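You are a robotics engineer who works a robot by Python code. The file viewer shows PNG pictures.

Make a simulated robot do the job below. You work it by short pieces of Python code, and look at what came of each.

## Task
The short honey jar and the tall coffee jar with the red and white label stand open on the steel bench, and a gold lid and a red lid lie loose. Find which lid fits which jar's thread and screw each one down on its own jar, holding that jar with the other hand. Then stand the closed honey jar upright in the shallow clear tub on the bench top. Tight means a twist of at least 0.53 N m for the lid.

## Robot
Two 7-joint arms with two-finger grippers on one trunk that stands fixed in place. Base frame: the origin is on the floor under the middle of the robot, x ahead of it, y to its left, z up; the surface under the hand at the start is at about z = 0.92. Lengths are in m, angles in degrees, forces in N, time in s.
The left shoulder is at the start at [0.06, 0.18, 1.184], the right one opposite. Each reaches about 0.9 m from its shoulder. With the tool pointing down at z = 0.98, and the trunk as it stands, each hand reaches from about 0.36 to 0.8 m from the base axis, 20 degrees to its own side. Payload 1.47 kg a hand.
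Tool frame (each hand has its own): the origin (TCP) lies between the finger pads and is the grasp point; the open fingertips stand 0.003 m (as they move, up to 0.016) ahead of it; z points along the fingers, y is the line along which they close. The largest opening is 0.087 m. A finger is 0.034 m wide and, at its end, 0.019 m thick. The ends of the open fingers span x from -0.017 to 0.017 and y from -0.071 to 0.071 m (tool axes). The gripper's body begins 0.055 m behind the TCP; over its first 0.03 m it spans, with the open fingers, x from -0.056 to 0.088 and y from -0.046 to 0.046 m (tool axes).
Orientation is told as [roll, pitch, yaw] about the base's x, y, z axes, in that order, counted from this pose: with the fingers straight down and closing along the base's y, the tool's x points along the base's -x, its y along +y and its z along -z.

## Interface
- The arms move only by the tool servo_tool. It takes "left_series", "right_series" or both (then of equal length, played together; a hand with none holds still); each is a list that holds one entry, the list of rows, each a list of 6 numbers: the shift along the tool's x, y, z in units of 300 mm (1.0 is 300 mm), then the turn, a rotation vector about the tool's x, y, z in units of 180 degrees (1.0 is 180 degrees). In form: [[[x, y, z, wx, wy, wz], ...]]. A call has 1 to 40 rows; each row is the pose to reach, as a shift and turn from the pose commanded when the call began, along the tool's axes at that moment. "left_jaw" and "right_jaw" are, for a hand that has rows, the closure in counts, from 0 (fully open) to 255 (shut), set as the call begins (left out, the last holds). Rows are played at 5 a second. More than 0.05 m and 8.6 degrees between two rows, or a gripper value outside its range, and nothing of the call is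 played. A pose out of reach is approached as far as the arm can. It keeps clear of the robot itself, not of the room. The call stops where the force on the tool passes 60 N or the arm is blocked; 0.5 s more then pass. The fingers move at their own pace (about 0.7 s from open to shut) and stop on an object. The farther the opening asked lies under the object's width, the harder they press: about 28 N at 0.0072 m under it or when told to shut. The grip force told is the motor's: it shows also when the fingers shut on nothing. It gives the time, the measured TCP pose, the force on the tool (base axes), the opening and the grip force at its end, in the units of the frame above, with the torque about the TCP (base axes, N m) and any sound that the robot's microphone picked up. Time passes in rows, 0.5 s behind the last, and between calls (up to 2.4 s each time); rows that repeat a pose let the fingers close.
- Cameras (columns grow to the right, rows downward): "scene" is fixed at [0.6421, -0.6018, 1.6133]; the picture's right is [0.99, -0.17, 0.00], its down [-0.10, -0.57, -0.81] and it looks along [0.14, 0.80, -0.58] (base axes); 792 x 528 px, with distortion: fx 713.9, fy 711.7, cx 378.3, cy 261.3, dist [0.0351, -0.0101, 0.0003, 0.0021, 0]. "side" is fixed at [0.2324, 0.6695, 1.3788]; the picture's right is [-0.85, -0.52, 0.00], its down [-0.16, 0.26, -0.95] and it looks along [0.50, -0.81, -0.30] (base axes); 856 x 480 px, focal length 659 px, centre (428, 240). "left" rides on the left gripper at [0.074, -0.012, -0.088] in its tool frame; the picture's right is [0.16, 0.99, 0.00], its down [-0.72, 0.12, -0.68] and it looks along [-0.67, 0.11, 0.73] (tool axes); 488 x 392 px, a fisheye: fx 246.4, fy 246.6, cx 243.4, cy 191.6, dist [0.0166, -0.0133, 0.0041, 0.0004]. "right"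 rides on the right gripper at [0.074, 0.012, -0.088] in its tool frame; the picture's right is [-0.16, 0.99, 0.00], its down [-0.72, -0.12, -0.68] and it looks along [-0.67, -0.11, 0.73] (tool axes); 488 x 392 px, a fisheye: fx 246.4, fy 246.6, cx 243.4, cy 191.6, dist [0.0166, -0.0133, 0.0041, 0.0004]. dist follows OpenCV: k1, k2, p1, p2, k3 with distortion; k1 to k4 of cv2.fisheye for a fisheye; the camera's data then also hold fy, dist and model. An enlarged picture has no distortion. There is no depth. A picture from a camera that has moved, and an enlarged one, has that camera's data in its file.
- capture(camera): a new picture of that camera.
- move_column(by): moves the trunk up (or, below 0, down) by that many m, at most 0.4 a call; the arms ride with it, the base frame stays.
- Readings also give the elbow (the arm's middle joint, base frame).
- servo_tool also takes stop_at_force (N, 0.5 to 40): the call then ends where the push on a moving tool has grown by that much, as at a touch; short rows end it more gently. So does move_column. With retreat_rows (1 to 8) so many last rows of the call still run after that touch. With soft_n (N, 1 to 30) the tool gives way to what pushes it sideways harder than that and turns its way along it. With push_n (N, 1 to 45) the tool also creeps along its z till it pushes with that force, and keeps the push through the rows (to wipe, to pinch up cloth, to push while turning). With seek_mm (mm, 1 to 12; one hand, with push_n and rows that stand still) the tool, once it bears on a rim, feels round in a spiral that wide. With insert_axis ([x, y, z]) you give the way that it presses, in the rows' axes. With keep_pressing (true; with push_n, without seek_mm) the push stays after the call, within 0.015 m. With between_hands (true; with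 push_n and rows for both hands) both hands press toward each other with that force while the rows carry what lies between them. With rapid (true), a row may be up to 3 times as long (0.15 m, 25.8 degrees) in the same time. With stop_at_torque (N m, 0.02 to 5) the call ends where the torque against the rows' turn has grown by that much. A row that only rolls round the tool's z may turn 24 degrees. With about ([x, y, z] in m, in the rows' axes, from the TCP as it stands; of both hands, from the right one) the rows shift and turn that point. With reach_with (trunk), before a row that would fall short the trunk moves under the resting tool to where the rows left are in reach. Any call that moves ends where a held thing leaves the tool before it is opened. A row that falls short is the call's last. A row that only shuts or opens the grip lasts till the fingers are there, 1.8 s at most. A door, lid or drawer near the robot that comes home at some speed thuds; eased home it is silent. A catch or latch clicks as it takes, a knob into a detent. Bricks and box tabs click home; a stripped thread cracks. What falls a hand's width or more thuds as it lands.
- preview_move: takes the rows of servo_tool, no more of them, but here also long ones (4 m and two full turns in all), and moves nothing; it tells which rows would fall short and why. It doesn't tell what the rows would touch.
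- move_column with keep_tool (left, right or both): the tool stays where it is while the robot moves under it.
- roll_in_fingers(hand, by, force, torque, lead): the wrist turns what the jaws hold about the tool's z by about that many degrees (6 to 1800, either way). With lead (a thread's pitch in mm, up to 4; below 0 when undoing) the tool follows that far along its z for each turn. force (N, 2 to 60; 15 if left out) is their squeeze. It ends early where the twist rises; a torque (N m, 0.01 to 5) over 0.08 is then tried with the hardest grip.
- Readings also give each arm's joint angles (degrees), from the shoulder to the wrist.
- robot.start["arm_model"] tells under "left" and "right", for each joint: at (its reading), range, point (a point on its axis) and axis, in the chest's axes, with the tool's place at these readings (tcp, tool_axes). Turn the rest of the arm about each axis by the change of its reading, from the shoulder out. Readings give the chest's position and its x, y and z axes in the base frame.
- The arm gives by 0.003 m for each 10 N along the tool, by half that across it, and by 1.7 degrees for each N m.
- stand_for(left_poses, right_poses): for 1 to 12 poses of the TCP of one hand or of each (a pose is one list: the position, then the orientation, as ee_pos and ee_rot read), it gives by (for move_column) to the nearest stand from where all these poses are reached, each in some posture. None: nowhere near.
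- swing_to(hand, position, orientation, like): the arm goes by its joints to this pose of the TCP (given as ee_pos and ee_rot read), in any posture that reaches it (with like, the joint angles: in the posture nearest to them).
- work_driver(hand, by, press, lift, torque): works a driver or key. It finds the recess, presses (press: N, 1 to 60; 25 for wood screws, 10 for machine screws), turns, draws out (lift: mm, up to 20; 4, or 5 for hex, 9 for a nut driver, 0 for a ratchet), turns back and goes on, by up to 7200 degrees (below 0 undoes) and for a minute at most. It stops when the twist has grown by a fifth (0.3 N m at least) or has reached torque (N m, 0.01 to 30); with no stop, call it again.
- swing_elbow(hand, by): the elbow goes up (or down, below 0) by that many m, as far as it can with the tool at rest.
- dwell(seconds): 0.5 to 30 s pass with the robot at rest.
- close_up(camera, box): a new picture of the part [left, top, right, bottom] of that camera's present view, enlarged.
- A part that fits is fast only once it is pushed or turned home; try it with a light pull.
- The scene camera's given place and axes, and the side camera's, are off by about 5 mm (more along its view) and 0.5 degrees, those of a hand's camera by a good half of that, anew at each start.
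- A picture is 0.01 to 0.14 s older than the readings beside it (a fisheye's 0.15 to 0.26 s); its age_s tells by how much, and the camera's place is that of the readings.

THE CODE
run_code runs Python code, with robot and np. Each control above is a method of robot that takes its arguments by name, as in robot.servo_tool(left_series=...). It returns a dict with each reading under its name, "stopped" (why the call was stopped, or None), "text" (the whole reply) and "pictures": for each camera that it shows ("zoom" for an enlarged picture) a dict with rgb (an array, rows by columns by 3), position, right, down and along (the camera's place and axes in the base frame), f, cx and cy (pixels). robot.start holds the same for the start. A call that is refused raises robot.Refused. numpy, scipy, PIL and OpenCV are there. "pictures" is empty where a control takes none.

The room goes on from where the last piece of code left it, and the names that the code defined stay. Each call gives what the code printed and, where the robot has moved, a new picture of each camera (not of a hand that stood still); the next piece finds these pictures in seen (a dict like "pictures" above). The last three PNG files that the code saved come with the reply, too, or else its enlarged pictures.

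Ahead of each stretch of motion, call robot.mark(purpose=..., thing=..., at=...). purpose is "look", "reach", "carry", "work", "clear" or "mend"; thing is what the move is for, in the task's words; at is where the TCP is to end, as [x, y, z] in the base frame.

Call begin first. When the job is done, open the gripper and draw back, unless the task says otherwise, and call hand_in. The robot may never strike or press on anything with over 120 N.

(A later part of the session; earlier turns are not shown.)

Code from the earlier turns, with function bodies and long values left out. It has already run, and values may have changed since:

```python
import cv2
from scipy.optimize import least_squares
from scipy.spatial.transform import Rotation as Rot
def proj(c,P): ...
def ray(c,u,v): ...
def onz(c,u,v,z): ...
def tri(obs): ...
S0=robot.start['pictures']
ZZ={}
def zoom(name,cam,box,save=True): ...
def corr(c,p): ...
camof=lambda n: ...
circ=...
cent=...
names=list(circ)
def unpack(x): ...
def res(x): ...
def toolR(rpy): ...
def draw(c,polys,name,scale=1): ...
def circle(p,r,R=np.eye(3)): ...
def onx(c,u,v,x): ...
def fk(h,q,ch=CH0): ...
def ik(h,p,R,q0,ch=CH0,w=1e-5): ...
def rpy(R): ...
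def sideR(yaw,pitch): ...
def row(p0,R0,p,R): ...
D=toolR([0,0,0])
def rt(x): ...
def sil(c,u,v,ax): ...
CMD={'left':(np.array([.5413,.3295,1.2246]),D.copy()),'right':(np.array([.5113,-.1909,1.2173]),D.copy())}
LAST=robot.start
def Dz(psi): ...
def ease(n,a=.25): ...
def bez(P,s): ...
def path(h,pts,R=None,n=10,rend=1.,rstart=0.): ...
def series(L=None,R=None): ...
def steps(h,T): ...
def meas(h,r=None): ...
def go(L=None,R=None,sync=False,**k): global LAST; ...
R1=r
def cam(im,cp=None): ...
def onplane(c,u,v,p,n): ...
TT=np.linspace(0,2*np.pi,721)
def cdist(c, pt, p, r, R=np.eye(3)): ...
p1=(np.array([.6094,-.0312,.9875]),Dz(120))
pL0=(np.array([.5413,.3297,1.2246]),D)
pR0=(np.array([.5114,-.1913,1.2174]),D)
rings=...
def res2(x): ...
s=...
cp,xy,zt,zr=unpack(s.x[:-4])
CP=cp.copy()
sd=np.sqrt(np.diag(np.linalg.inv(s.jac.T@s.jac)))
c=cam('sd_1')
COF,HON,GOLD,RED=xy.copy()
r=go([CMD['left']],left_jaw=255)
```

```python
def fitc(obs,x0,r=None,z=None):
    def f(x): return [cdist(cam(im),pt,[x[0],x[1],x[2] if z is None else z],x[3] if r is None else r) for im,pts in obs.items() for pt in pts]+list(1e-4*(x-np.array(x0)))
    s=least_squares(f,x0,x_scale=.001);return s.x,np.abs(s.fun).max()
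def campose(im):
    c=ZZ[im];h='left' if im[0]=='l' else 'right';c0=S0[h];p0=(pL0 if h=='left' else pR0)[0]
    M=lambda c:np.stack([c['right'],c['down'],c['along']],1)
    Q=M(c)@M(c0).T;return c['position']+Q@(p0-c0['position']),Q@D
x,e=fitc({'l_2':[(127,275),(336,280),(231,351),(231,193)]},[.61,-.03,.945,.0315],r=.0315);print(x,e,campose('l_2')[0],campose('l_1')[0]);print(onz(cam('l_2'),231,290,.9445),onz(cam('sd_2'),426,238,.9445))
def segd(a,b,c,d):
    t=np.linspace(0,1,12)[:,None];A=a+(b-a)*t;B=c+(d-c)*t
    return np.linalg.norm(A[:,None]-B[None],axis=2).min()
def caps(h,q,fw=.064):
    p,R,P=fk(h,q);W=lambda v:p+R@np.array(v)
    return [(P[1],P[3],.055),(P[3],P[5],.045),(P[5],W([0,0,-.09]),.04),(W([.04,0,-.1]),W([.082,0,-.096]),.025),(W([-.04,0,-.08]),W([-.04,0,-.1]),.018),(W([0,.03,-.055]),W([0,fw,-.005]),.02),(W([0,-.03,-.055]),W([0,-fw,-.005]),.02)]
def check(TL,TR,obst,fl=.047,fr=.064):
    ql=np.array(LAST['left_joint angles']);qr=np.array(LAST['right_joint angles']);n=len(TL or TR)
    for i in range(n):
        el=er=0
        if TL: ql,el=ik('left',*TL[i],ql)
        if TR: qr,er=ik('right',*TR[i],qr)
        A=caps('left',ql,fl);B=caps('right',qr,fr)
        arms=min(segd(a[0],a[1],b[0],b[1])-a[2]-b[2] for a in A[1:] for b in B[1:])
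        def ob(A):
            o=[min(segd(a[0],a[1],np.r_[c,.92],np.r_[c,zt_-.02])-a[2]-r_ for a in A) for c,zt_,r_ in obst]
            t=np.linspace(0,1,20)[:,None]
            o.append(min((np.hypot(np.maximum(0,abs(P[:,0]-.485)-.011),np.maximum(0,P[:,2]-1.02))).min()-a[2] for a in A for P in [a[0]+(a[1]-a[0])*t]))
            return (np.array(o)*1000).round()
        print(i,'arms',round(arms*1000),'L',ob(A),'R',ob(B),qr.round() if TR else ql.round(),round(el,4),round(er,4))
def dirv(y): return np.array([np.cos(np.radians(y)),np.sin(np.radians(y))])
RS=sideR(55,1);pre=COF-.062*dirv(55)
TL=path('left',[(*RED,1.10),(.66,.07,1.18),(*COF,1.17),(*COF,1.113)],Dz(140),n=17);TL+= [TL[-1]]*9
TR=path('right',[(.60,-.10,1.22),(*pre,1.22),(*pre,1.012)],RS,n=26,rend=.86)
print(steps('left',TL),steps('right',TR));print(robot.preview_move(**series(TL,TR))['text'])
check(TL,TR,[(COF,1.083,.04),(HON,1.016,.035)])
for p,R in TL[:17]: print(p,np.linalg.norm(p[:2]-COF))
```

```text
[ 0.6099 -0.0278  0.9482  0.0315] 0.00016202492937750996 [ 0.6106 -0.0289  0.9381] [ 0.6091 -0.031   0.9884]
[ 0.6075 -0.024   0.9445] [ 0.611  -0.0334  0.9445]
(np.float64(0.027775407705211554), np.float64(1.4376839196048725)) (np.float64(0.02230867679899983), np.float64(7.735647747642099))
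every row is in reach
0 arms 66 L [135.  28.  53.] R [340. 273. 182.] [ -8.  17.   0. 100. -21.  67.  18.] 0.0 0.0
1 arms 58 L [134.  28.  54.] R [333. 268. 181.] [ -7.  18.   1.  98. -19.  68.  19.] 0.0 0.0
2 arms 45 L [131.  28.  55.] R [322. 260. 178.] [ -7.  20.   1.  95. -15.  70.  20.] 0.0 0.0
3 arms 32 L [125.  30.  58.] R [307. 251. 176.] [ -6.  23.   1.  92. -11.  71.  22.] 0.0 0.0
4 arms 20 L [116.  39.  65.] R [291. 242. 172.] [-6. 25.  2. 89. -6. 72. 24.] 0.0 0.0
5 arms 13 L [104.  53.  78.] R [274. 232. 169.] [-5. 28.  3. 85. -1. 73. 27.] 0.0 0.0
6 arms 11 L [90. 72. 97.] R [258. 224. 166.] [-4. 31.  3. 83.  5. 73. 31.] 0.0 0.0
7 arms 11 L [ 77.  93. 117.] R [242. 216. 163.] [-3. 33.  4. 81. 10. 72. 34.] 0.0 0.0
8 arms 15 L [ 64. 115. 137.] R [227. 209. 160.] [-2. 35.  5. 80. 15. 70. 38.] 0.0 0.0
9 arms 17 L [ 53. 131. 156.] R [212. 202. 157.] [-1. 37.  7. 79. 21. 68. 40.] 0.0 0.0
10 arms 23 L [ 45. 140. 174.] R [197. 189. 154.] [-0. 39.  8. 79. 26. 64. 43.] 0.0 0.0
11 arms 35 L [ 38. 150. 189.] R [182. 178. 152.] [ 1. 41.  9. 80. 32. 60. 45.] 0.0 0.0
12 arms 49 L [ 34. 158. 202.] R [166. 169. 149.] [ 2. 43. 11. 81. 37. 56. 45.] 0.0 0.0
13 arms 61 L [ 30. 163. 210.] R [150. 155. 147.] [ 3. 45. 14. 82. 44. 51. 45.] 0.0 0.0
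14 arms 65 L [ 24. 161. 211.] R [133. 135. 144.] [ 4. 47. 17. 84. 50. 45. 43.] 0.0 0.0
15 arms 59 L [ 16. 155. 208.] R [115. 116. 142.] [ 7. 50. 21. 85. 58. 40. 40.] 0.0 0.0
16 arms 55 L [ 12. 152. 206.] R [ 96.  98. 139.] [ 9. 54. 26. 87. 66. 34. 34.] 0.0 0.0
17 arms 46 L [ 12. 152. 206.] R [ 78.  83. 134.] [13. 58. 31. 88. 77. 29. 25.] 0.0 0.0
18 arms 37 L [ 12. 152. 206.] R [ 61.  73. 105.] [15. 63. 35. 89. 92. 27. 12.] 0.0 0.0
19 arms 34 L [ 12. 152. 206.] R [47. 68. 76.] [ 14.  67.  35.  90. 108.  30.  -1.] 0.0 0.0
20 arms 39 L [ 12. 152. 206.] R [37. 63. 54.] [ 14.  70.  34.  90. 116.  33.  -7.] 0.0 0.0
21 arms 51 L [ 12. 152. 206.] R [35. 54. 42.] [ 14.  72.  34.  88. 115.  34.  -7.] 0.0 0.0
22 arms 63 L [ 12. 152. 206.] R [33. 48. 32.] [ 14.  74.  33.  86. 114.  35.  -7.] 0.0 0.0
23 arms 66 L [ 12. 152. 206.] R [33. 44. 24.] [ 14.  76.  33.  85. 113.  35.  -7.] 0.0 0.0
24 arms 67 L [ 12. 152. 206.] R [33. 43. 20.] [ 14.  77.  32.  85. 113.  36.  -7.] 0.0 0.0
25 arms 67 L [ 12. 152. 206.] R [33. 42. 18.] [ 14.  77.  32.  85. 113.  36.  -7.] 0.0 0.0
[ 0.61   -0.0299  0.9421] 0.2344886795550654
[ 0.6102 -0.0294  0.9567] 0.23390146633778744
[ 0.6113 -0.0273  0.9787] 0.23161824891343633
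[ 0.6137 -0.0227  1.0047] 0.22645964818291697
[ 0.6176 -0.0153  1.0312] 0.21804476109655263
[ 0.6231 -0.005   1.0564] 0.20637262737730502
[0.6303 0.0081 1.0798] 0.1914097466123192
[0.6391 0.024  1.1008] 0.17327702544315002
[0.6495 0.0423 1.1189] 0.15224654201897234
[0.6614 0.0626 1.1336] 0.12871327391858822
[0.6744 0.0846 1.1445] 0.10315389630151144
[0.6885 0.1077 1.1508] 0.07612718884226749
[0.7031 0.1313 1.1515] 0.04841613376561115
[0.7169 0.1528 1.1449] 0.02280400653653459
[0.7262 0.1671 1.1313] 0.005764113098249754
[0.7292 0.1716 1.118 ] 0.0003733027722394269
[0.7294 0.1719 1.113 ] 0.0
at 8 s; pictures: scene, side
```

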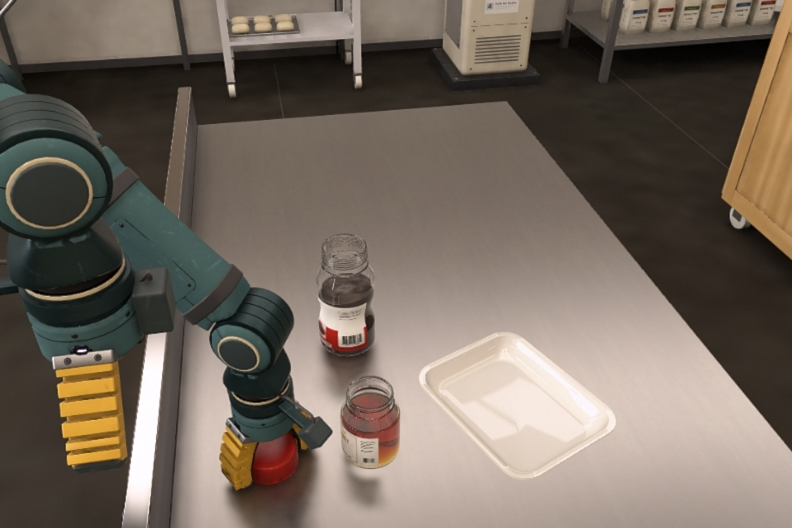

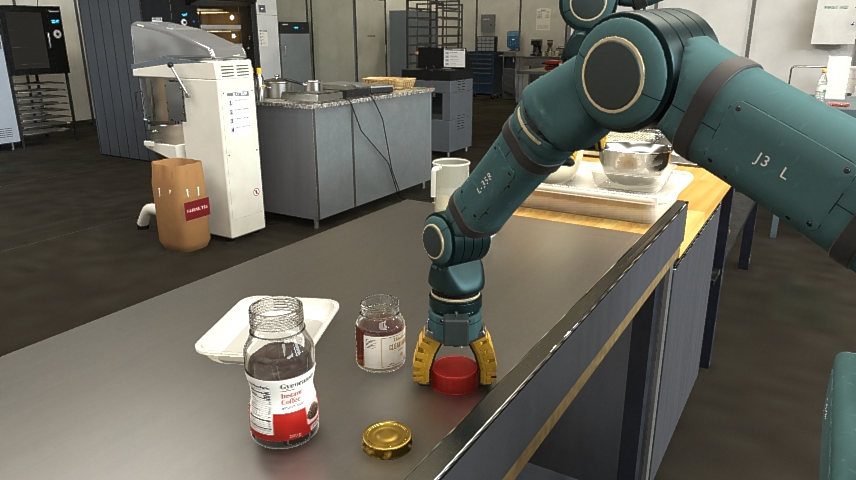

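```python
TL=path('left',[(*RED,1.10),(.66,.07,1.18),(*COF,1.17),(*COF,1.113)],Dz(140),n=16);TL+= [TL[-1]]*15
TR=[CMD['right']]*5+path('right',[(.60,-.12,1.20),(*(pre-.02*dirv(55)),1.17),(*pre,1.035)],RS,n=26,rend=.86)
print(steps('left',TL),steps('right',TR));pv=robot.preview_move(**series(TL,TR))['text'];print(pv)
check(TL,TR,[(COF,1.083,.04),(HON,1.016,.035)])
```

```text
(np.float64(0.029511120384441168), np.float64(1.5275391645801848)) (np.float64(0.020313701219665144), np.float64(7.735647747642099))
every row is in reach
0 arms 68 L [135.  28.  53.] R [343. 275. 183.] [ -8.  17.   0. 101. -22.  67.  18.] 0.0 0.0
1 arms 66 L [134.  28.  54.] R [343. 275. 183.] [ -8.  17.   0. 101. -22.  67.  18.] 0.0 0.0
2 arms 67 L [130.  28.  56.] R [343. 275. 183.] [ -8.  17.   0. 101. -22.  67.  18.] 0.0 0.0
3 arms 73 L [123.  31.  59.] R [343. 275. 183.] [ -8.  17.   0. 101. -22.  67.  18.] 0.0 0.0
4 arms 86 L [113.  43.  68.] R [343. 275. 183.] [ -8.  17.   0. 101. -22.  67.  18.] 0.0 0.0
5 arms 102 L [99. 60. 85.] R [340. 273. 182.] [ -8.  17.   0. 100. -21.  67.  18.] 0.0 0.0
6 arms 116 L [ 84.  81. 106.] R [333. 267. 179.] [ -7.  18.   1.  98. -19.  68.  18.] 0.0 0.0
7 arms 124 L [ 70. 104. 127.] R [323. 259. 175.] [ -7.  20.   1.  96. -15.  69.  19.] 0.0 0.0
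8 arms 128 L [ 58. 127. 148.] R [309. 248. 170.] [ -6.  23.   1.  93. -11.  70.  21.] 0.0 0.0
9 arms 132 L [ 48. 137. 168.] R [293. 237. 164.] [-5. 25.  2. 90. -6. 71. 23.] 0.0 0.0
10 arms 138 L [ 40. 147. 185.] R [276. 225. 157.] [-3. 28.  2. 87. -1. 71. 26.] 0.0 0.0
11 arms 148 L [ 35. 156. 199.] R [260. 214. 151.] [-2. 30.  3. 85.  5. 71. 29.] 0.0 0.0
12 arms 159 L [ 31. 162. 209.] R [244. 204. 146.] [-1. 33.  4. 83. 10. 70. 32.] 0.0 0.0
13 arms 166 L [ 25. 162. 211.] R [229. 195. 141.] [-0. 35.  5. 82. 16. 69. 35.] 0.0 0.0
14 arms 161 L [ 16. 156. 208.] R [215. 186. 137.] [ 1. 37.  6. 82. 21. 66. 37.] 0.0 0.0
15 arms 149 L [ 12. 152. 206.] R [200. 177. 133.] [ 2. 38.  8. 82. 27. 63. 39.] 0.0 0.0
16 arms 135 L [ 12. 152. 206.] R [186. 168. 130.] [ 3. 40.  9. 83. 32. 60. 41.] 0.0 0.0
17 arms 121 L [ 12. 152. 206.] R [172. 158. 128.] [ 5. 42. 11. 84. 38. 56. 41.] 0.0 0.0
18 arms 108 L [ 12. 152. 206.] R [157. 148. 126.] [ 6. 44. 14. 86. 45. 51. 41.] 0.0 0.0
19 arms 96 L [ 12. 152. 206.] R [142. 130. 125.] [ 8. 46. 17. 87. 51. 46. 39.] 0.0 0.0
20 arms 85 L [ 12. 152. 206.] R [127. 113. 125.] [10. 48. 20. 89. 59. 41. 36.] 0.0 0.0
21 arms 74 L [ 12. 152. 206.] R [111.  97. 125.] [12. 52. 25. 91. 68. 36. 31.] 0.0 0.0
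22 arms 64 L [ 12. 152. 206.] R [ 95.  84. 126.] [14. 56. 30. 92. 79. 32. 23.] 0.0 0.0
23 arms 51 L [ 12. 152. 206.] R [ 79.  75. 102.] [16. 60. 33. 93. 93. 30. 11.] 0.0 0.0
24 arms 40 L [ 12. 152. 206.] R [62. 71. 78.] [ 15.  63.  33.  93. 108.  32.   0.] 0.0 0.0
25 arms 37 L [ 12. 152. 206.] R [48. 68. 59.] [ 14.  66.  33.  92. 117.  35.  -6.] 0.0 0.0
26 arms 42 L [ 12. 152. 206.] R [40. 62. 52.] [ 13.  69.  32.  90. 117.  35.  -6.] 0.0 0.0
27 arms 49 L [ 12. 152. 206.] R [36. 56. 44.] [ 12.  71.  32.  88. 116.  35.  -6.] 0.0 0.0
28 arms 56 L [ 12. 152. 206.] R [34. 51. 38.] [ 12.  72.  31.  87. 115.  36.  -6.] 0.0 0.0
29 arms 61 L [ 12. 152. 206.] R [33. 49. 34.] [ 12.  73.  31.  87. 115.  36.  -6.] 0.0 0.0
30 arms 63 L [ 12. 152. 206.] R [33. 48. 33.] [ 12.  74.  31.  86. 115.  36.  -6.] 0.0 0.0
at 8 s; pictures: scene, side
```

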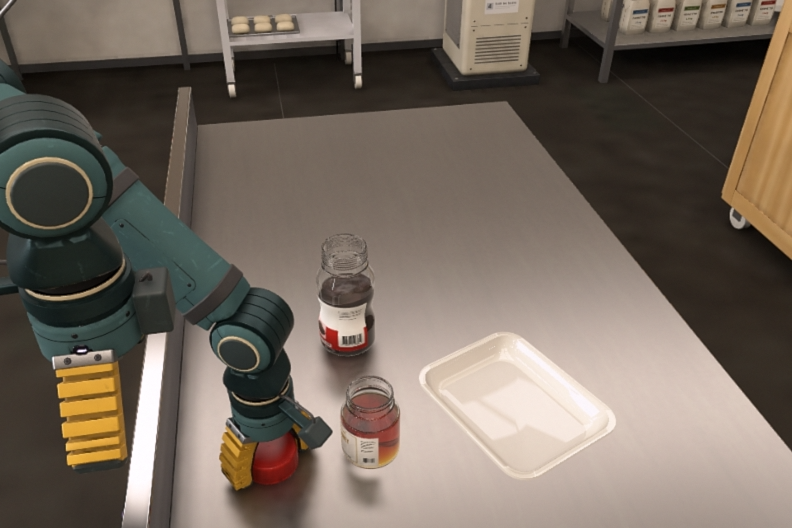

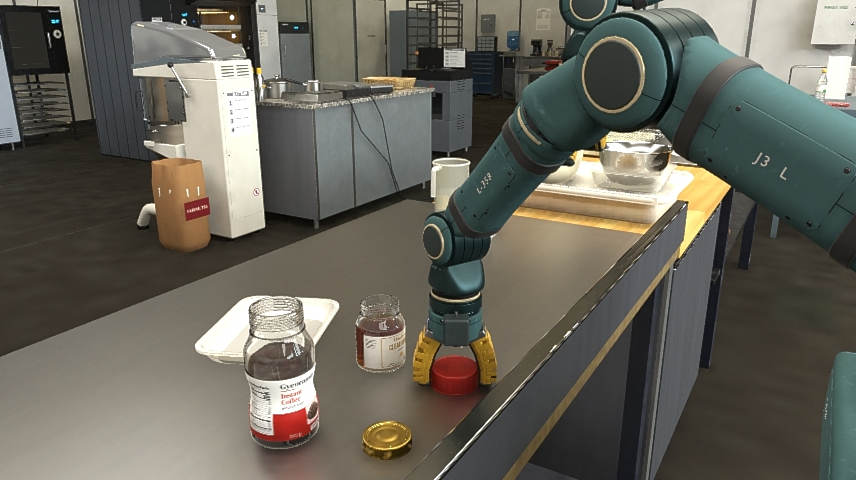

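```python
robot.mark(purpose='carry',thing='red lid to the coffee jar',at=[*COF,1.113])
r=go(TL,TR);R3=r
zoom('sd_3','side',[170,225,400,375]);zoom('sc_3','scene',[260,180,440,320]);zoom('r_3','right',[110,0,380,250]);
```

```text
cmd left [0.7294 0.1719 1.113 ] [  0.   0. 140.]
cmd right [0.6939 0.1211 1.035 ] [  -0.   89. -125.]
time: 14.0
left_ee_pos: [0.7293, 0.1695, 1.1132]
left_ee_rot: [-0.2, 0.2, 139.9]
left_wrist_force: [-0.2, 0.0, 0.0]
left_moment: [-0.01, 0.0, -0.01]
left_opening: 0.0645
left_grip_force: 24.9
left_joint angles: [-12.0, 61.4, -22.1, 43.1, -0.8, 77.6, 141.1]
left_elbow: [0.3915, 0.1767, 1.3377]
right_ee_pos: [0.6945, 0.1228, 1.0354]
right_ee_rot: [-6.0, 89.0, -130.9]
right_wrist_force: [-0.3, -0.5, -0.6]
right_moment: [-0.02, -0.01, -0.01]
right_opening: 0.0866
right_grip_force: 0.1
right_joint angles: [15.7, 76.4, 37.2, 86.2, 113.4, 31.9, -10.0]
right_elbow: [0.4098, -0.2704, 1.2128]
left joints allow a turn about the tool's z of: [330.0, -40.0]
right joints allow a turn about the tool's z of: [260.0, -220.0]
trunk travel left (down, up): [-0.183, 0.047]
chest position: [0.0296, -0.0005, 1.1844]
chest axes: [[1.0, 0.0, 0.0], [0.0, 1.0, 0.0], [0.0, 0.0, 1.0]]
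at 14 s; pictures: scene, right, left, side, sd_3.png, sc_3.png, r_3.png
```

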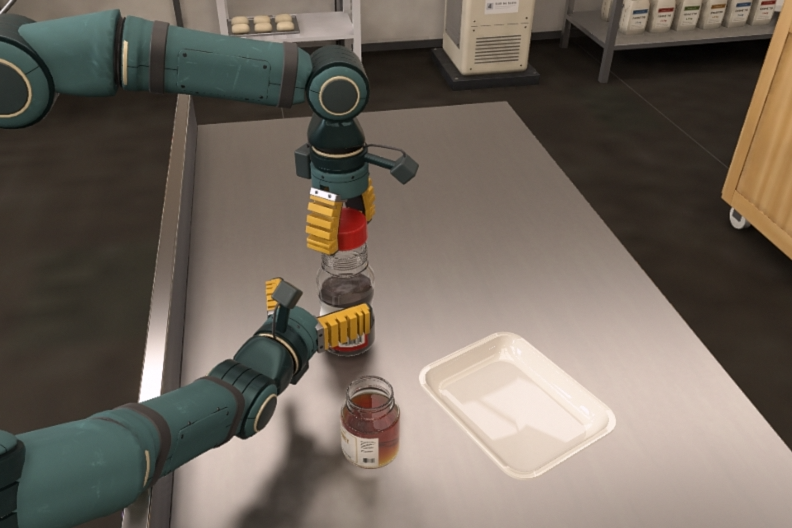

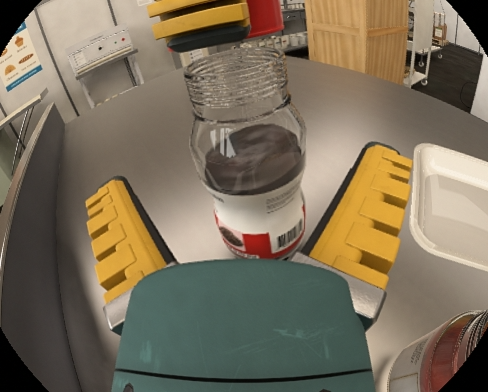

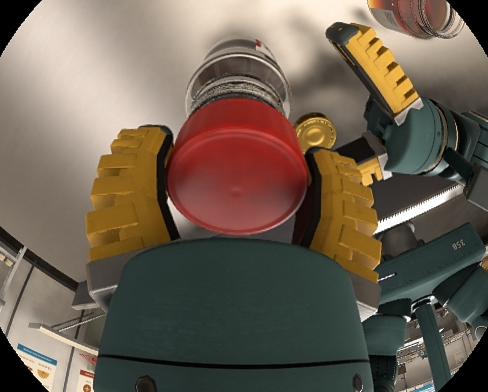

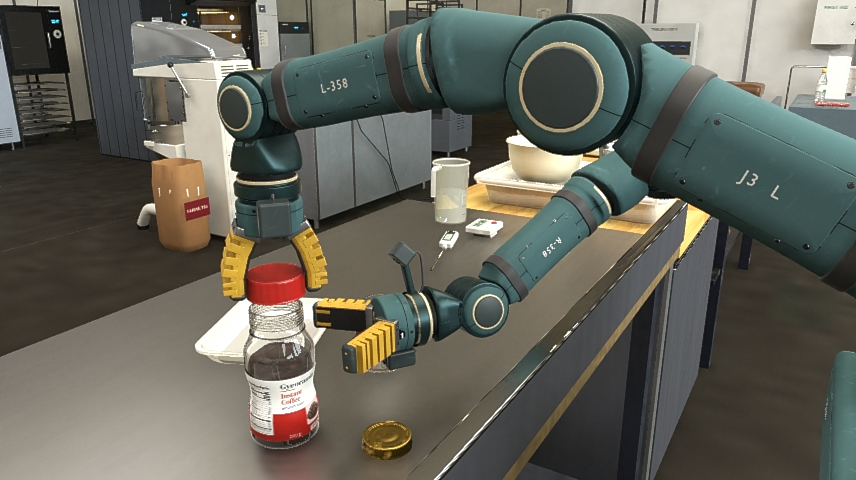

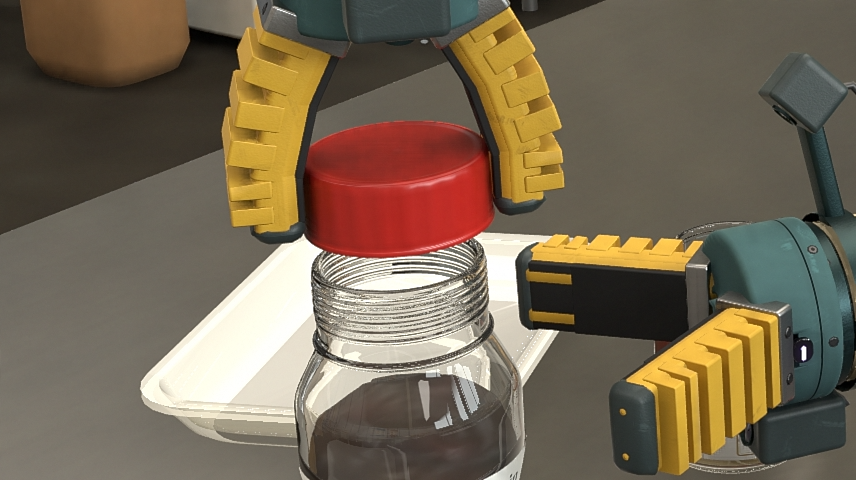

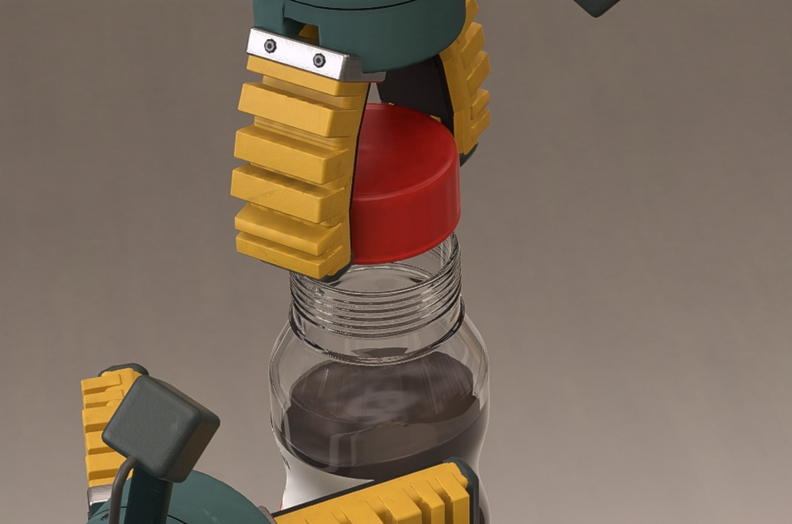

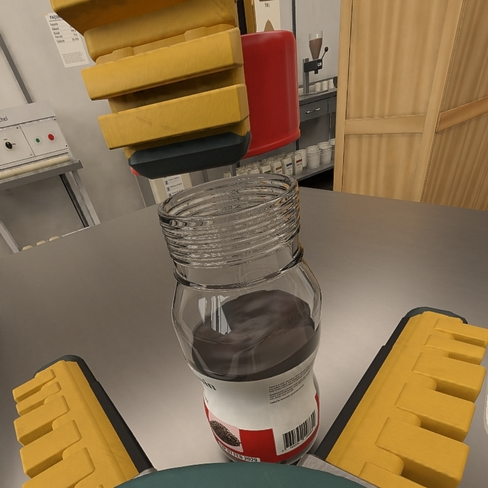

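```python
x,e=fitc({'r_3':[(158,208),(298,184),(235,175),(228,210)]},[*COF,1.082,.03],z=1.082);print(x,e)
x,e=fitc({'r_3':[(158,208),(298,184),(235,175),(228,210)]},[*COF,1.082,.03],r=.03);print(x,e)
p,R=campose('r_3');print(p,R.T@(x[:3]-p))
c=cam('r_3');print([sil(c,*q,COF) for q in [(172,315),(322,300),(203,400),(320,410)]])
c=cam('sd_3');p,R=CMD['right']
for q in [(759,92),(797,53),(848,92),(812,133),(765,460),(845,425)]: print(q,R.T@(onplane(c,*q,p+.0*R[:,1],R[:,1])-p),R.T@(onplane(c,*q,p+.025*R[:,1],R[:,1])-p))
```

```text
[0.7242 0.1589 1.082  0.027 ] 0.00040450179691351026
[0.7317 0.1714 1.0789 0.03  ] 0.00044323812760914275
[0.6952 0.1214 1.0339] [0.0459 0.0012 0.0612]
[array([0.0375, 1.0317]), array([0.0418, 1.0255]), array([0.0376, 0.9661]), array([0.0422, 0.9384])]
(759, 92) [ 0.0885 -0.     -0.076 ] [ 0.0794  0.025  -0.085 ]
(797, 53) [ 0.1014 -0.     -0.0915] [ 0.0927  0.025  -0.1012]
(848, 92) [ 0.0829  0.     -0.1117] [ 0.0736  0.025  -0.122 ]
(812, 133) [ 0.0689 -0.     -0.0966] [ 0.059   0.025  -0.1064]
(765, 460) [-0.0639  0.     -0.0726] [-0.0785  0.025  -0.0815]
(845, 425) [-0.0565  0.     -0.1069] [-0.0709  0.025  -0.117 ]
at 14 s; pictures: none, as the robot has not moved
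```

```python
g=COF-.003*dirv(55)
robot.mark(purpose='reach',thing='coffee jar',at=[*g,1.012])
go(R=path('right',[(*(COF-.04*dirv(55)),1.014),(*g,1.012)],n=7))
r=go(R=[CMD['right']],right_jaw=255);R4=r
zoom('sd_4','side',[205,255,355,340]);zoom('sc_4','scene',[285,200,405,285]);zoom('l_4','left',[140,10,400,200]);
```

```text
cmd right [0.7277 0.1694 1.012 ] [  -0.   89. -125.]
time: 15.8
left_ee_pos: [0.7292, 0.1696, 1.1133]
left_ee_rot: [-0.2, 0.2, 139.9]
left_wrist_force: [-0.5, 0.0, 0.4]
left_moment: [0.02, 0.0, -0.01]
left_opening: 0.0645
left_grip_force: 25.4
left_joint angles: [-12.0, 61.4, -22.1, 43.1, -0.8, 77.6, 141.1]
left_elbow: [0.3915, 0.1767, 1.3377]
right_ee_pos: [0.7275, 0.1698, 1.0124]
right_ee_rot: [-8.1, 89.0, -133.0]
right_wrist_force: [-0.4, -0.8, 0.3]
right_moment: [0.02, -0.01, 0.01]
right_opening: 0.0866
right_grip_force: 0.0
right_joint angles: [8.7, 84.6, 36.8, 70.8, 107.0, 29.5, -2.1]
right_elbow: [0.4258, -0.2118, 1.1768]
right joints allow a turn about the tool's z of: [180.0, -220.0]
trunk travel left (down, up): [-0.183, 0.047]
chest position: [0.0295, -0.0005, 1.1844]
chest axes: [[1.0, 0.0, 0.0], [0.0, 1.0, 0.0], [0.0, 0.0, 1.0]]
cmd right [0.7277 0.1694 1.012 ] [  -0.   89. -125.]
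time: 17.1
left_ee_pos: [0.7293, 0.1696, 1.1132]
left_ee_rot: [-0.2, 0.2, 139.9]
left_wrist_force: [-0.9, 0.2, -0.8]
left_mean force: [-0.18, -0.25, 0.03]
left_moment: [0.0, -0.02, -0.02]
left_opening: 0.0645
left_grip_force: 24.7
left_joint angles: [-12.0, 61.4, -22.1, 43.1, -0.8, 77.6, 141.1]
left_elbow: [0.3915, 0.1767, 1.3377]
right_ee_pos: [0.7275, 0.17, 1.0125]
right_ee_rot: [-11.2, 89.1, -136.3]
right_wrist_force: [0.3, -0.3, 0.1]
right_mean force: [-0.2, -0.08, -0.35]
right_moment: [-0.02, 0.0, 0.01]
right_opening: 0.0754
right_grip_force: 24.8
right_joint angles: [8.7, 84.7, 36.9, 70.9, 107.3, 29.5, -2.4]
right_elbow: [0.4269, -0.212, 1.1761]
right joints allow a turn about the tool's z of: [180.0, -220.0]
trunk travel left (down, up): [-0.183, 0.047]
chest position: [0.0296, -0.0005, 1.1844]
chest axes: [[1.0, 0.0, 0.0], [0.0, 1.0, 0.0], [0.0, 0.0, 1.0]]
at 17 s; pictures: scene, right, side, sd_4.png, sc_4.png, l_4.png
```

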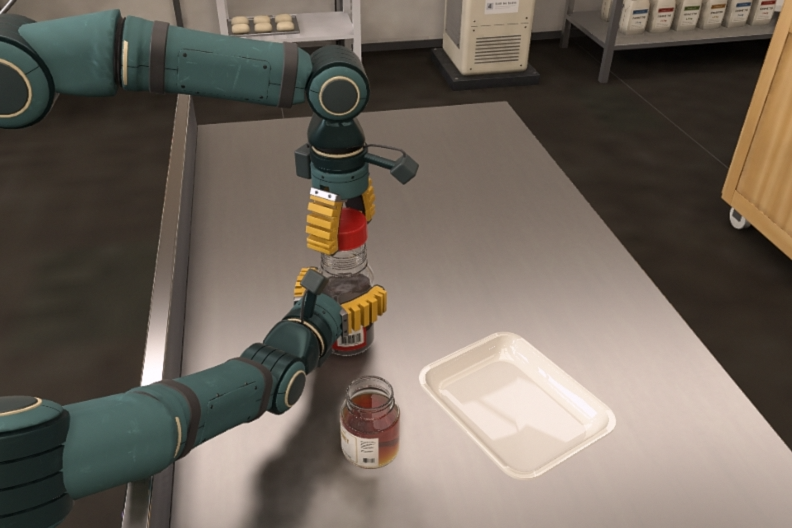

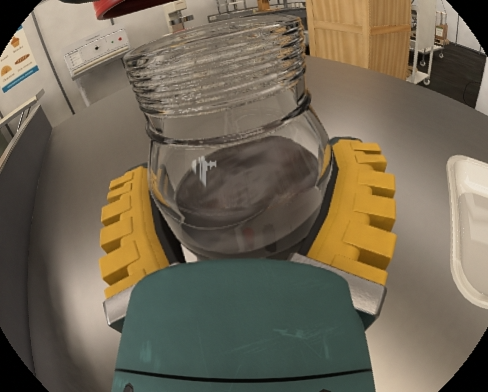

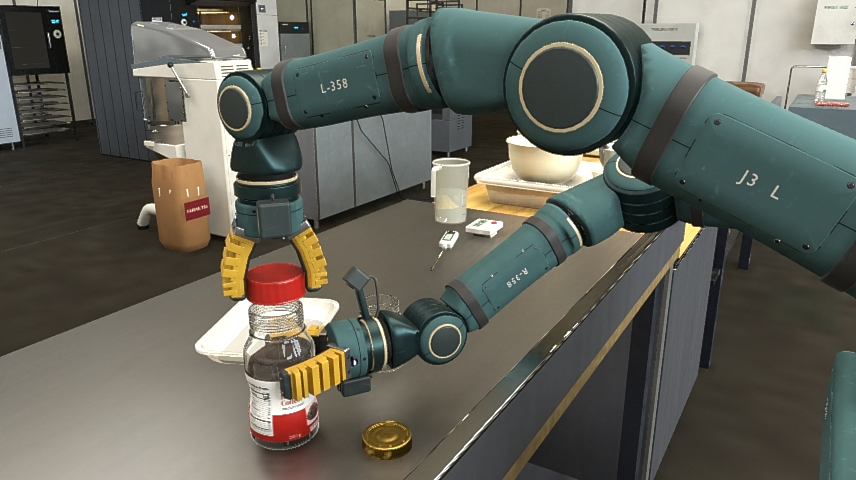

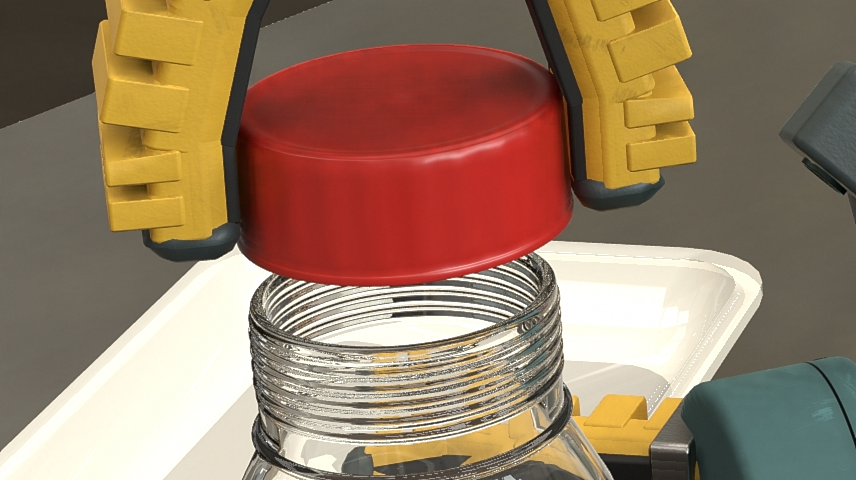

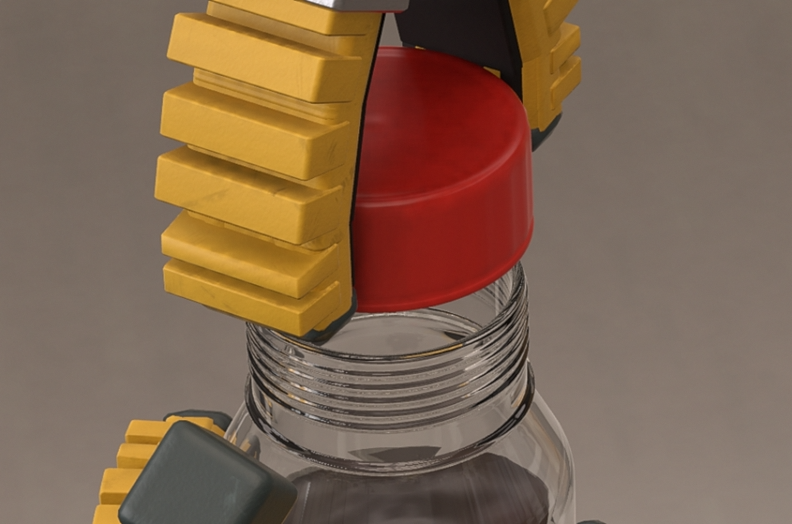

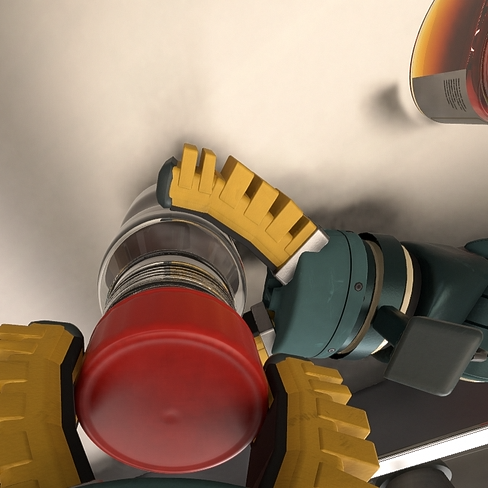

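```python
print(fitc({'sd_4':[(238,240),(290,278),(380,287),(480,271),(550,241),(573,212)],'sc_4':[(360,312),(440,303),(500,276),(534,225)]},[*COF,1.098,.0326]))
print(tri([(cam('sd_4'),400,96),(cam('sc_4'),381,121)]),tri([(cam('sd_4'),400,96),(cam('sc_4'),381,121),(cam('l_4'),171,416)]))
print(fitc({'sd_4':[(249,310),(558,282),(380,353),(270,278)],'sc_4':[(390,368),(526,290),(480,343)]},[*COF,1.081,.03]))
print(fitc({'sd_4':[(251,435),(572,400)],'sc_4':[(246,390),(535,385),(385,477)]},[*COF,1.056,.031]))
for n in('sd_4','sc_4'):
    draw(cam(n),[(circle([*COF,1.0812],.03),'cyan'),(circle([*COF,1.098],.0326),'lime'),(circle([*COF,1.1235],.0315),'lime')],n+'o')
```

```text
(array([0.7272, 0.1722, 1.0966, 0.0325]), np.float64(0.0002916490770182956))
(array([0.728 , 0.171 , 1.1227]), [0.0005318267588517012, 0.0005318267588517485]) (array([0.7278, 0.1714, 1.1229]), [0.0006429824413276834, 0.0006143767045199581, 0.00045963560801106496])
(array([0.7285, 0.1725, 1.081 , 0.03  ]), np.float64(0.00048688937230669427))
(array([0.7284, 0.1731, 1.0529, 0.0317]), np.float64(0.00022091349971498718))
at 17 s; pictures: sd_4o.png, sc_4o.png
```

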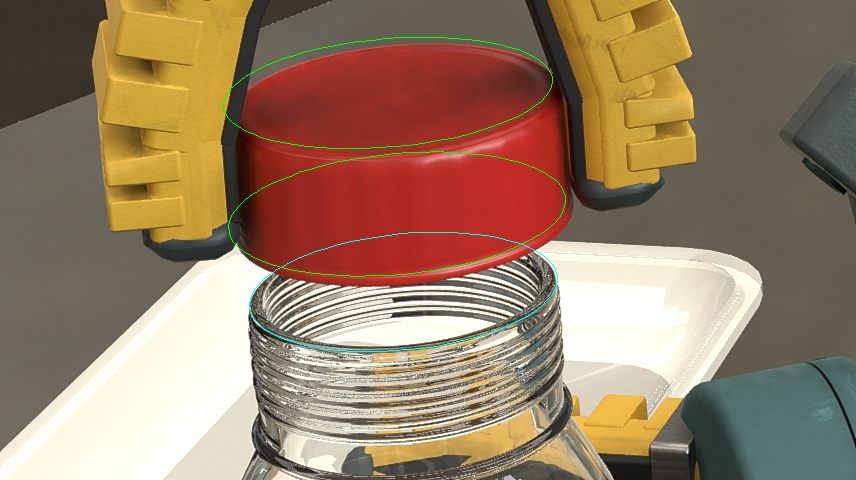

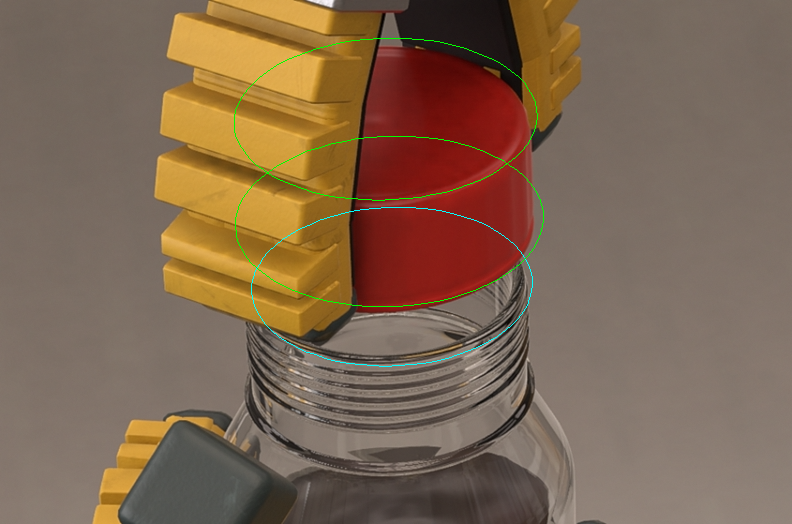

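```python
AX=COF+[.0011,.0007]
robot.mark(purpose='carry',thing='red lid onto the coffee jar',at=[*AX,1.078])
T=[(np.array([*AX,z]),Dz(140)) for z in [1.109,1.104,1.100,1.097,1.094,1.091,1.088,1.086,1.084,1.082,1.080,1.078,1.076,1.074,1.072]]
r=go(T,stop_at_force=4)
zoom('sd_5','side',[205,270,355,355]);zoom('sc_5','scene',[285,205,405,290]);
```

```text
cmd left [0.7307 0.1726 1.098 ] [ -0.2   0.2 139.9]
time: 18.9
left_ee_pos: [0.7307, 0.1726, 1.098]
left_ee_rot: [-0.2, 0.2, 139.9]
left_wrist_force: [-0.2, -0.4, 0.8]
left_moment: [-0.02, 0.0, 0.01]
left_opening: 0.0645
left_grip_force: 25.2
left_joint angles: [-11.4, 62.2, -22.1, 43.6, -0.6, 76.1, 140.8]
left_elbow: [0.3935, 0.1734, 1.3326]
right_ee_pos: [0.7275, 0.17, 1.0125]
right_ee_rot: [-11.3, 89.1, -136.3]
right_wrist_force: [0.2, -0.2, -0.1]
right_moment: [-0.02, 0.02, 0.0]
right_opening: 0.0754
right_grip_force: 25.2
right_joint angles: [8.7, 84.7, 36.9, 70.9, 107.2, 29.5, -2.3]
right_elbow: [0.4269, -0.212, 1.1761]
left joints allow a turn about the tool's z of: [330.0, -40.0]
trunk travel left (down, up): [-0.184, 0.046]
chest position: [0.0296, -0.0005, 1.1844]
chest axes: [[1.0, 0.0, 0.0], [0.0, 1.0, 0.0], [0.0, 0.0, 1.0]]
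stopped in row 6 (left hand): the force on the tool changed by as much as was asked; the commanded pose now lies on the row's line, as far along as the tool got
at 19 s; pictures: scene, left, side, sd_5.png, sc_5.png
```

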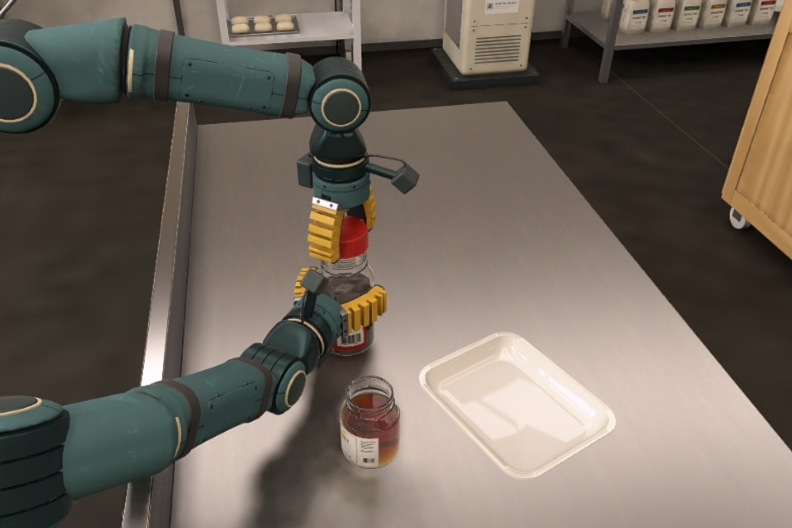

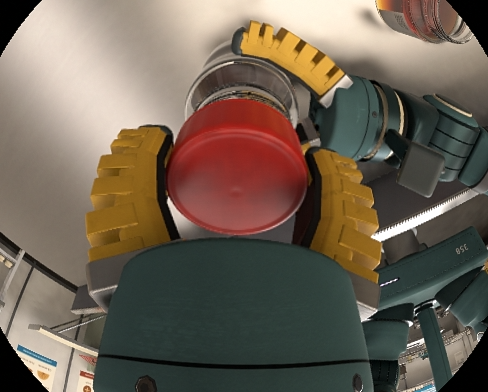

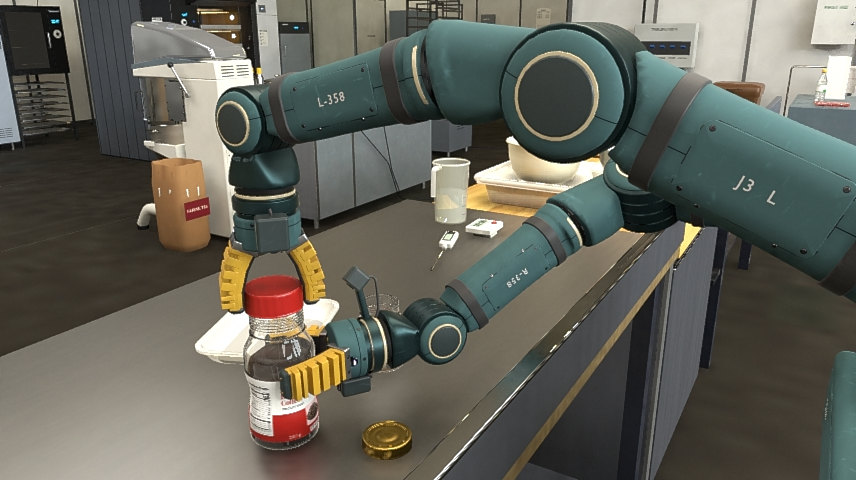

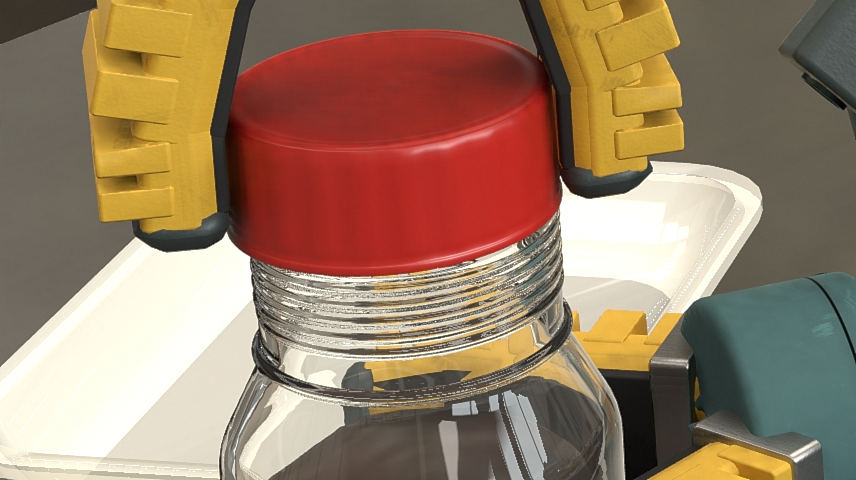

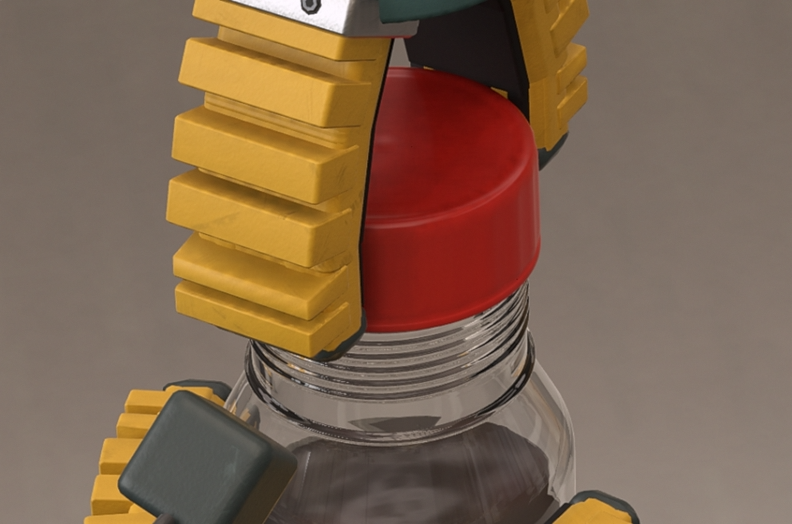

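```python
print(fitc({'sd_5':[(228,226),(285,266),(370,276),(470,261),(540,229),(562,200)],'sc_5':[(370,332),(445,323),(505,296),(541,245)]},[*COF,1.082,.0326]))
print(tri([(cam('sd_5'),389,83),(cam('sc_5'),391,143)]))
print(fitc({'sd_5':[(252,348),(572,315),(400,403)],'sc_5':[(246,358),(536,352),(385,445)]},[*COF,1.056,.031]))
zoom('r_5','right',[100,0,340,170])
for n in('sd_5','sc_5'):
    N=[.7285,.1726];draw(cam(n),[(circle([*N,1.053],.0317),'cyan'),(circle([*N,1.070],.0305),'cyan'),(circle([*N,1.0815],.0326),'lime'),(circle([*N,1.107],.0315),'lime')],n+'o')
```

```text
(array([0.7288, 0.1748, 1.082 , 0.0326]), np.float64(0.0003993896664576282))
(array([0.73  , 0.1734, 1.108 ]), [0.000454803556133235, 0.0004548035561334095])
(array([0.7286, 0.1728, 1.0536, 0.0316]), np.float64(0.00013399698694520386))
at 19 s; pictures: r_5.png, sd_5o.png, sc_5o.png
```

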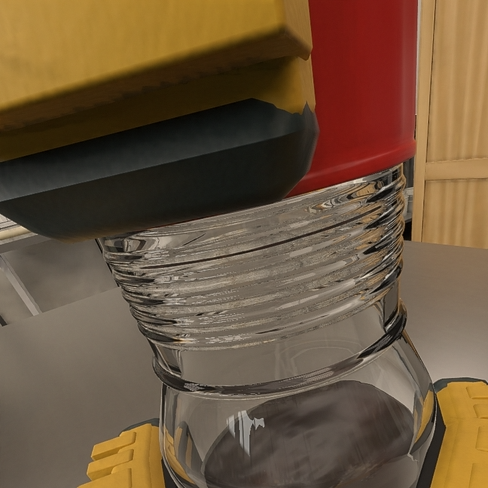

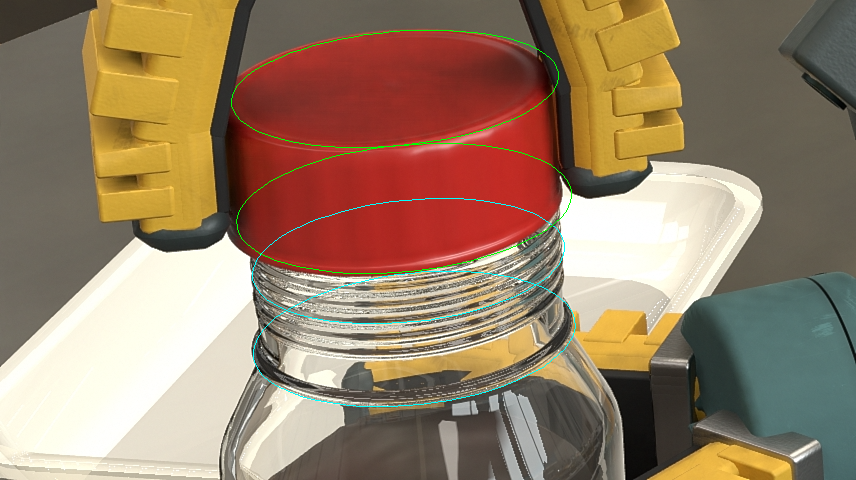

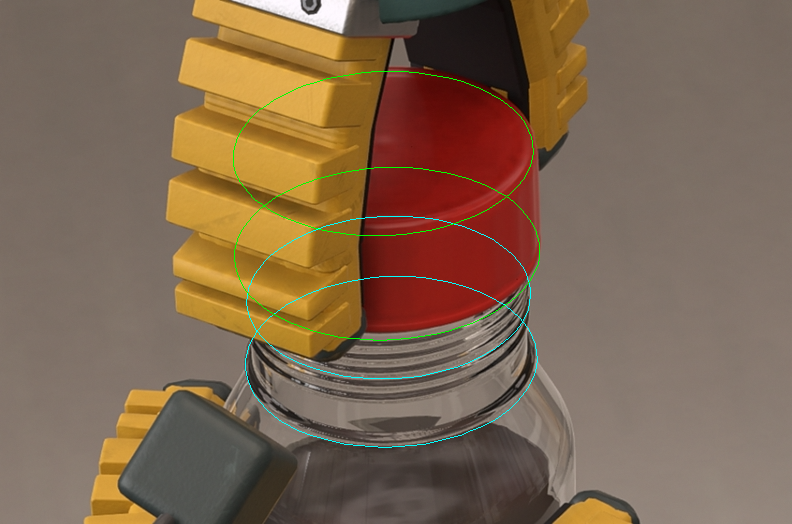

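```python
from scipy.spatial import ConvexHull
def redpts(im):
    a=ZZ[im]['rgb'].astype(float);a=cv2.GaussianBlur(a,(0,0),.7)
    m=((a[...,0]>1.75*a[...,1])&(a[...,1]<1.55*a[...,2]+6)&(a[...,0]>40)).astype(np.uint8)
    m=cv2.morphologyEx(m,cv2.MORPH_OPEN,np.ones((3,3)))
    cs=cv2.findContours(m,cv2.RETR_EXTERNAL,cv2.CHAIN_APPROX_NONE)[0];c=max(cs,key=cv2.contourArea)[:,0].astype(float)
    H,W=m.shape;c=c[(c[:,0]>2)&(c[:,1]>2)&(c[:,0]<W-3)&(c[:,1]<H-3)]
    return c[::4]
tt=np.linspace(0,2*np.pi,120,endpoint=False)
def lidpts(p,tilt,prof):
    R=Rot.from_rotvec([-tilt[1],tilt[0],0]).as_matrix()
    return np.concatenate([np.array(p)+(R@np.stack([r*np.cos(tt),r*np.sin(tt),0*tt+z])).T for r,z in prof])
def hulld(c,P,pts):
    E=ConvexHull(proj(c,P)).equations
    return (pts@E[:,:2].T+E[:,2]).max(1)*((P.mean(0)-c['position'])@c['along'])/c['f']
mk=lambda a:[(a[0]-.0005,0),(a[0],.001),(a[1],a[2]-.002),(a[1]-.0006,a[2]-.0007),(a[1]-.002,a[2])]
ims=['sd_red','sc_red','l_1'];PT={i:redpts(i) for i in ims}
s=least_squares(lambda x:np.concatenate([hulld(cam(i),lidpts(x[:3],x[3:5],mk(x[5:])),PT[i]) for i in ims]),[*RED,.9185,0,0,.0326,.032,.026],loss='cauchy',f_scale=.0002,x_scale=[.001]*3+[.03]*2+[.001]*3)
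print(s.x,np.degrees(s.x[3:5]),np.median(abs(s.fun)));RP=mk(s.x[5:])
def fitlid(ims,p0,prof=None,show=True):
    prof=prof or RP;PT={i:redpts(i) for i in ims};x=np.r_[p0,0,0,np.zeros(2*len(ims))]
    def f(x): return np.concatenate([hulld(cam(i),lidpts(x[:3]+x[5+2*k]*cam(i)['right']+x[6+2*k]*cam(i)['down'],x[3:5],prof),PT[i]) for k,i in enumerate(ims)]+[x[5+2*k:7+2*k]*(2 if i[0]=='s' else .05) for k,i in enumerate(ims)])
    for fs in(.0005,.00012): s=least_squares(f,x,loss='cauchy',f_scale=fs,x_scale=[.001]*3+[.03]*2+[.001]*2*len(ims));x=s.x
    print('bottom centre',x[:3],'lean x,y',np.degrees(x[3:5]),x[5:],np.median(abs(s.fun)))
    if show:
      for k,i in enumerate(ims):
        P=lidpts(x[:3]+x[5+2*k]*cam(i)['right']+x[6+2*k]*cam(i)['down'],x[3:5],prof);v=ConvexHull(proj(cam(i),P)).vertices;draw(cam(i),[(P[np.r_[v,v[0]]],'lime')],i+'o')
    return x
zoom('l_5','left',[140,70,350,260],False)
fitlid(['sd_4','sc_4'],[.7272,.1722,1.0966],show=False)
fitlid(['sd_5','sc_5'],[.7288,.1748,1.082],show=False)
x=fitlid(['sd_5','sc_5','l_5'],[.7288,.1748,1.082])
```

```text
[ 0.6099 -0.0298  0.9141  0.0003 -0.0081  0.032   0.0319  0.0308] [ 0.0169 -0.4631] 0.0002330495290581041
bottom centre [0.9008 0.2418 1.0827] lean x,y [ 1.2415 -1.3016] [ 0.1774 -0.     -0.161   0.0444] 0.00024799826932597405
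bottom centre [0.7288 0.1875 0.9532] lean x,y [ 1.8513 -1.29  ] [-0.     -0.1212 -0.     -0.0982] 0.0002267244834289796
bottom centre [0.7502 0.1551 1.0517] lean x,y [ 0.9309 -1.1879] [ 0.     -0.015  -0.0246 -0.0337 -0.0062  0.038 ] 0.00028459285125806335
at 19 s; pictures: sd_5o.png, sc_5o.png, l_5o.png
```

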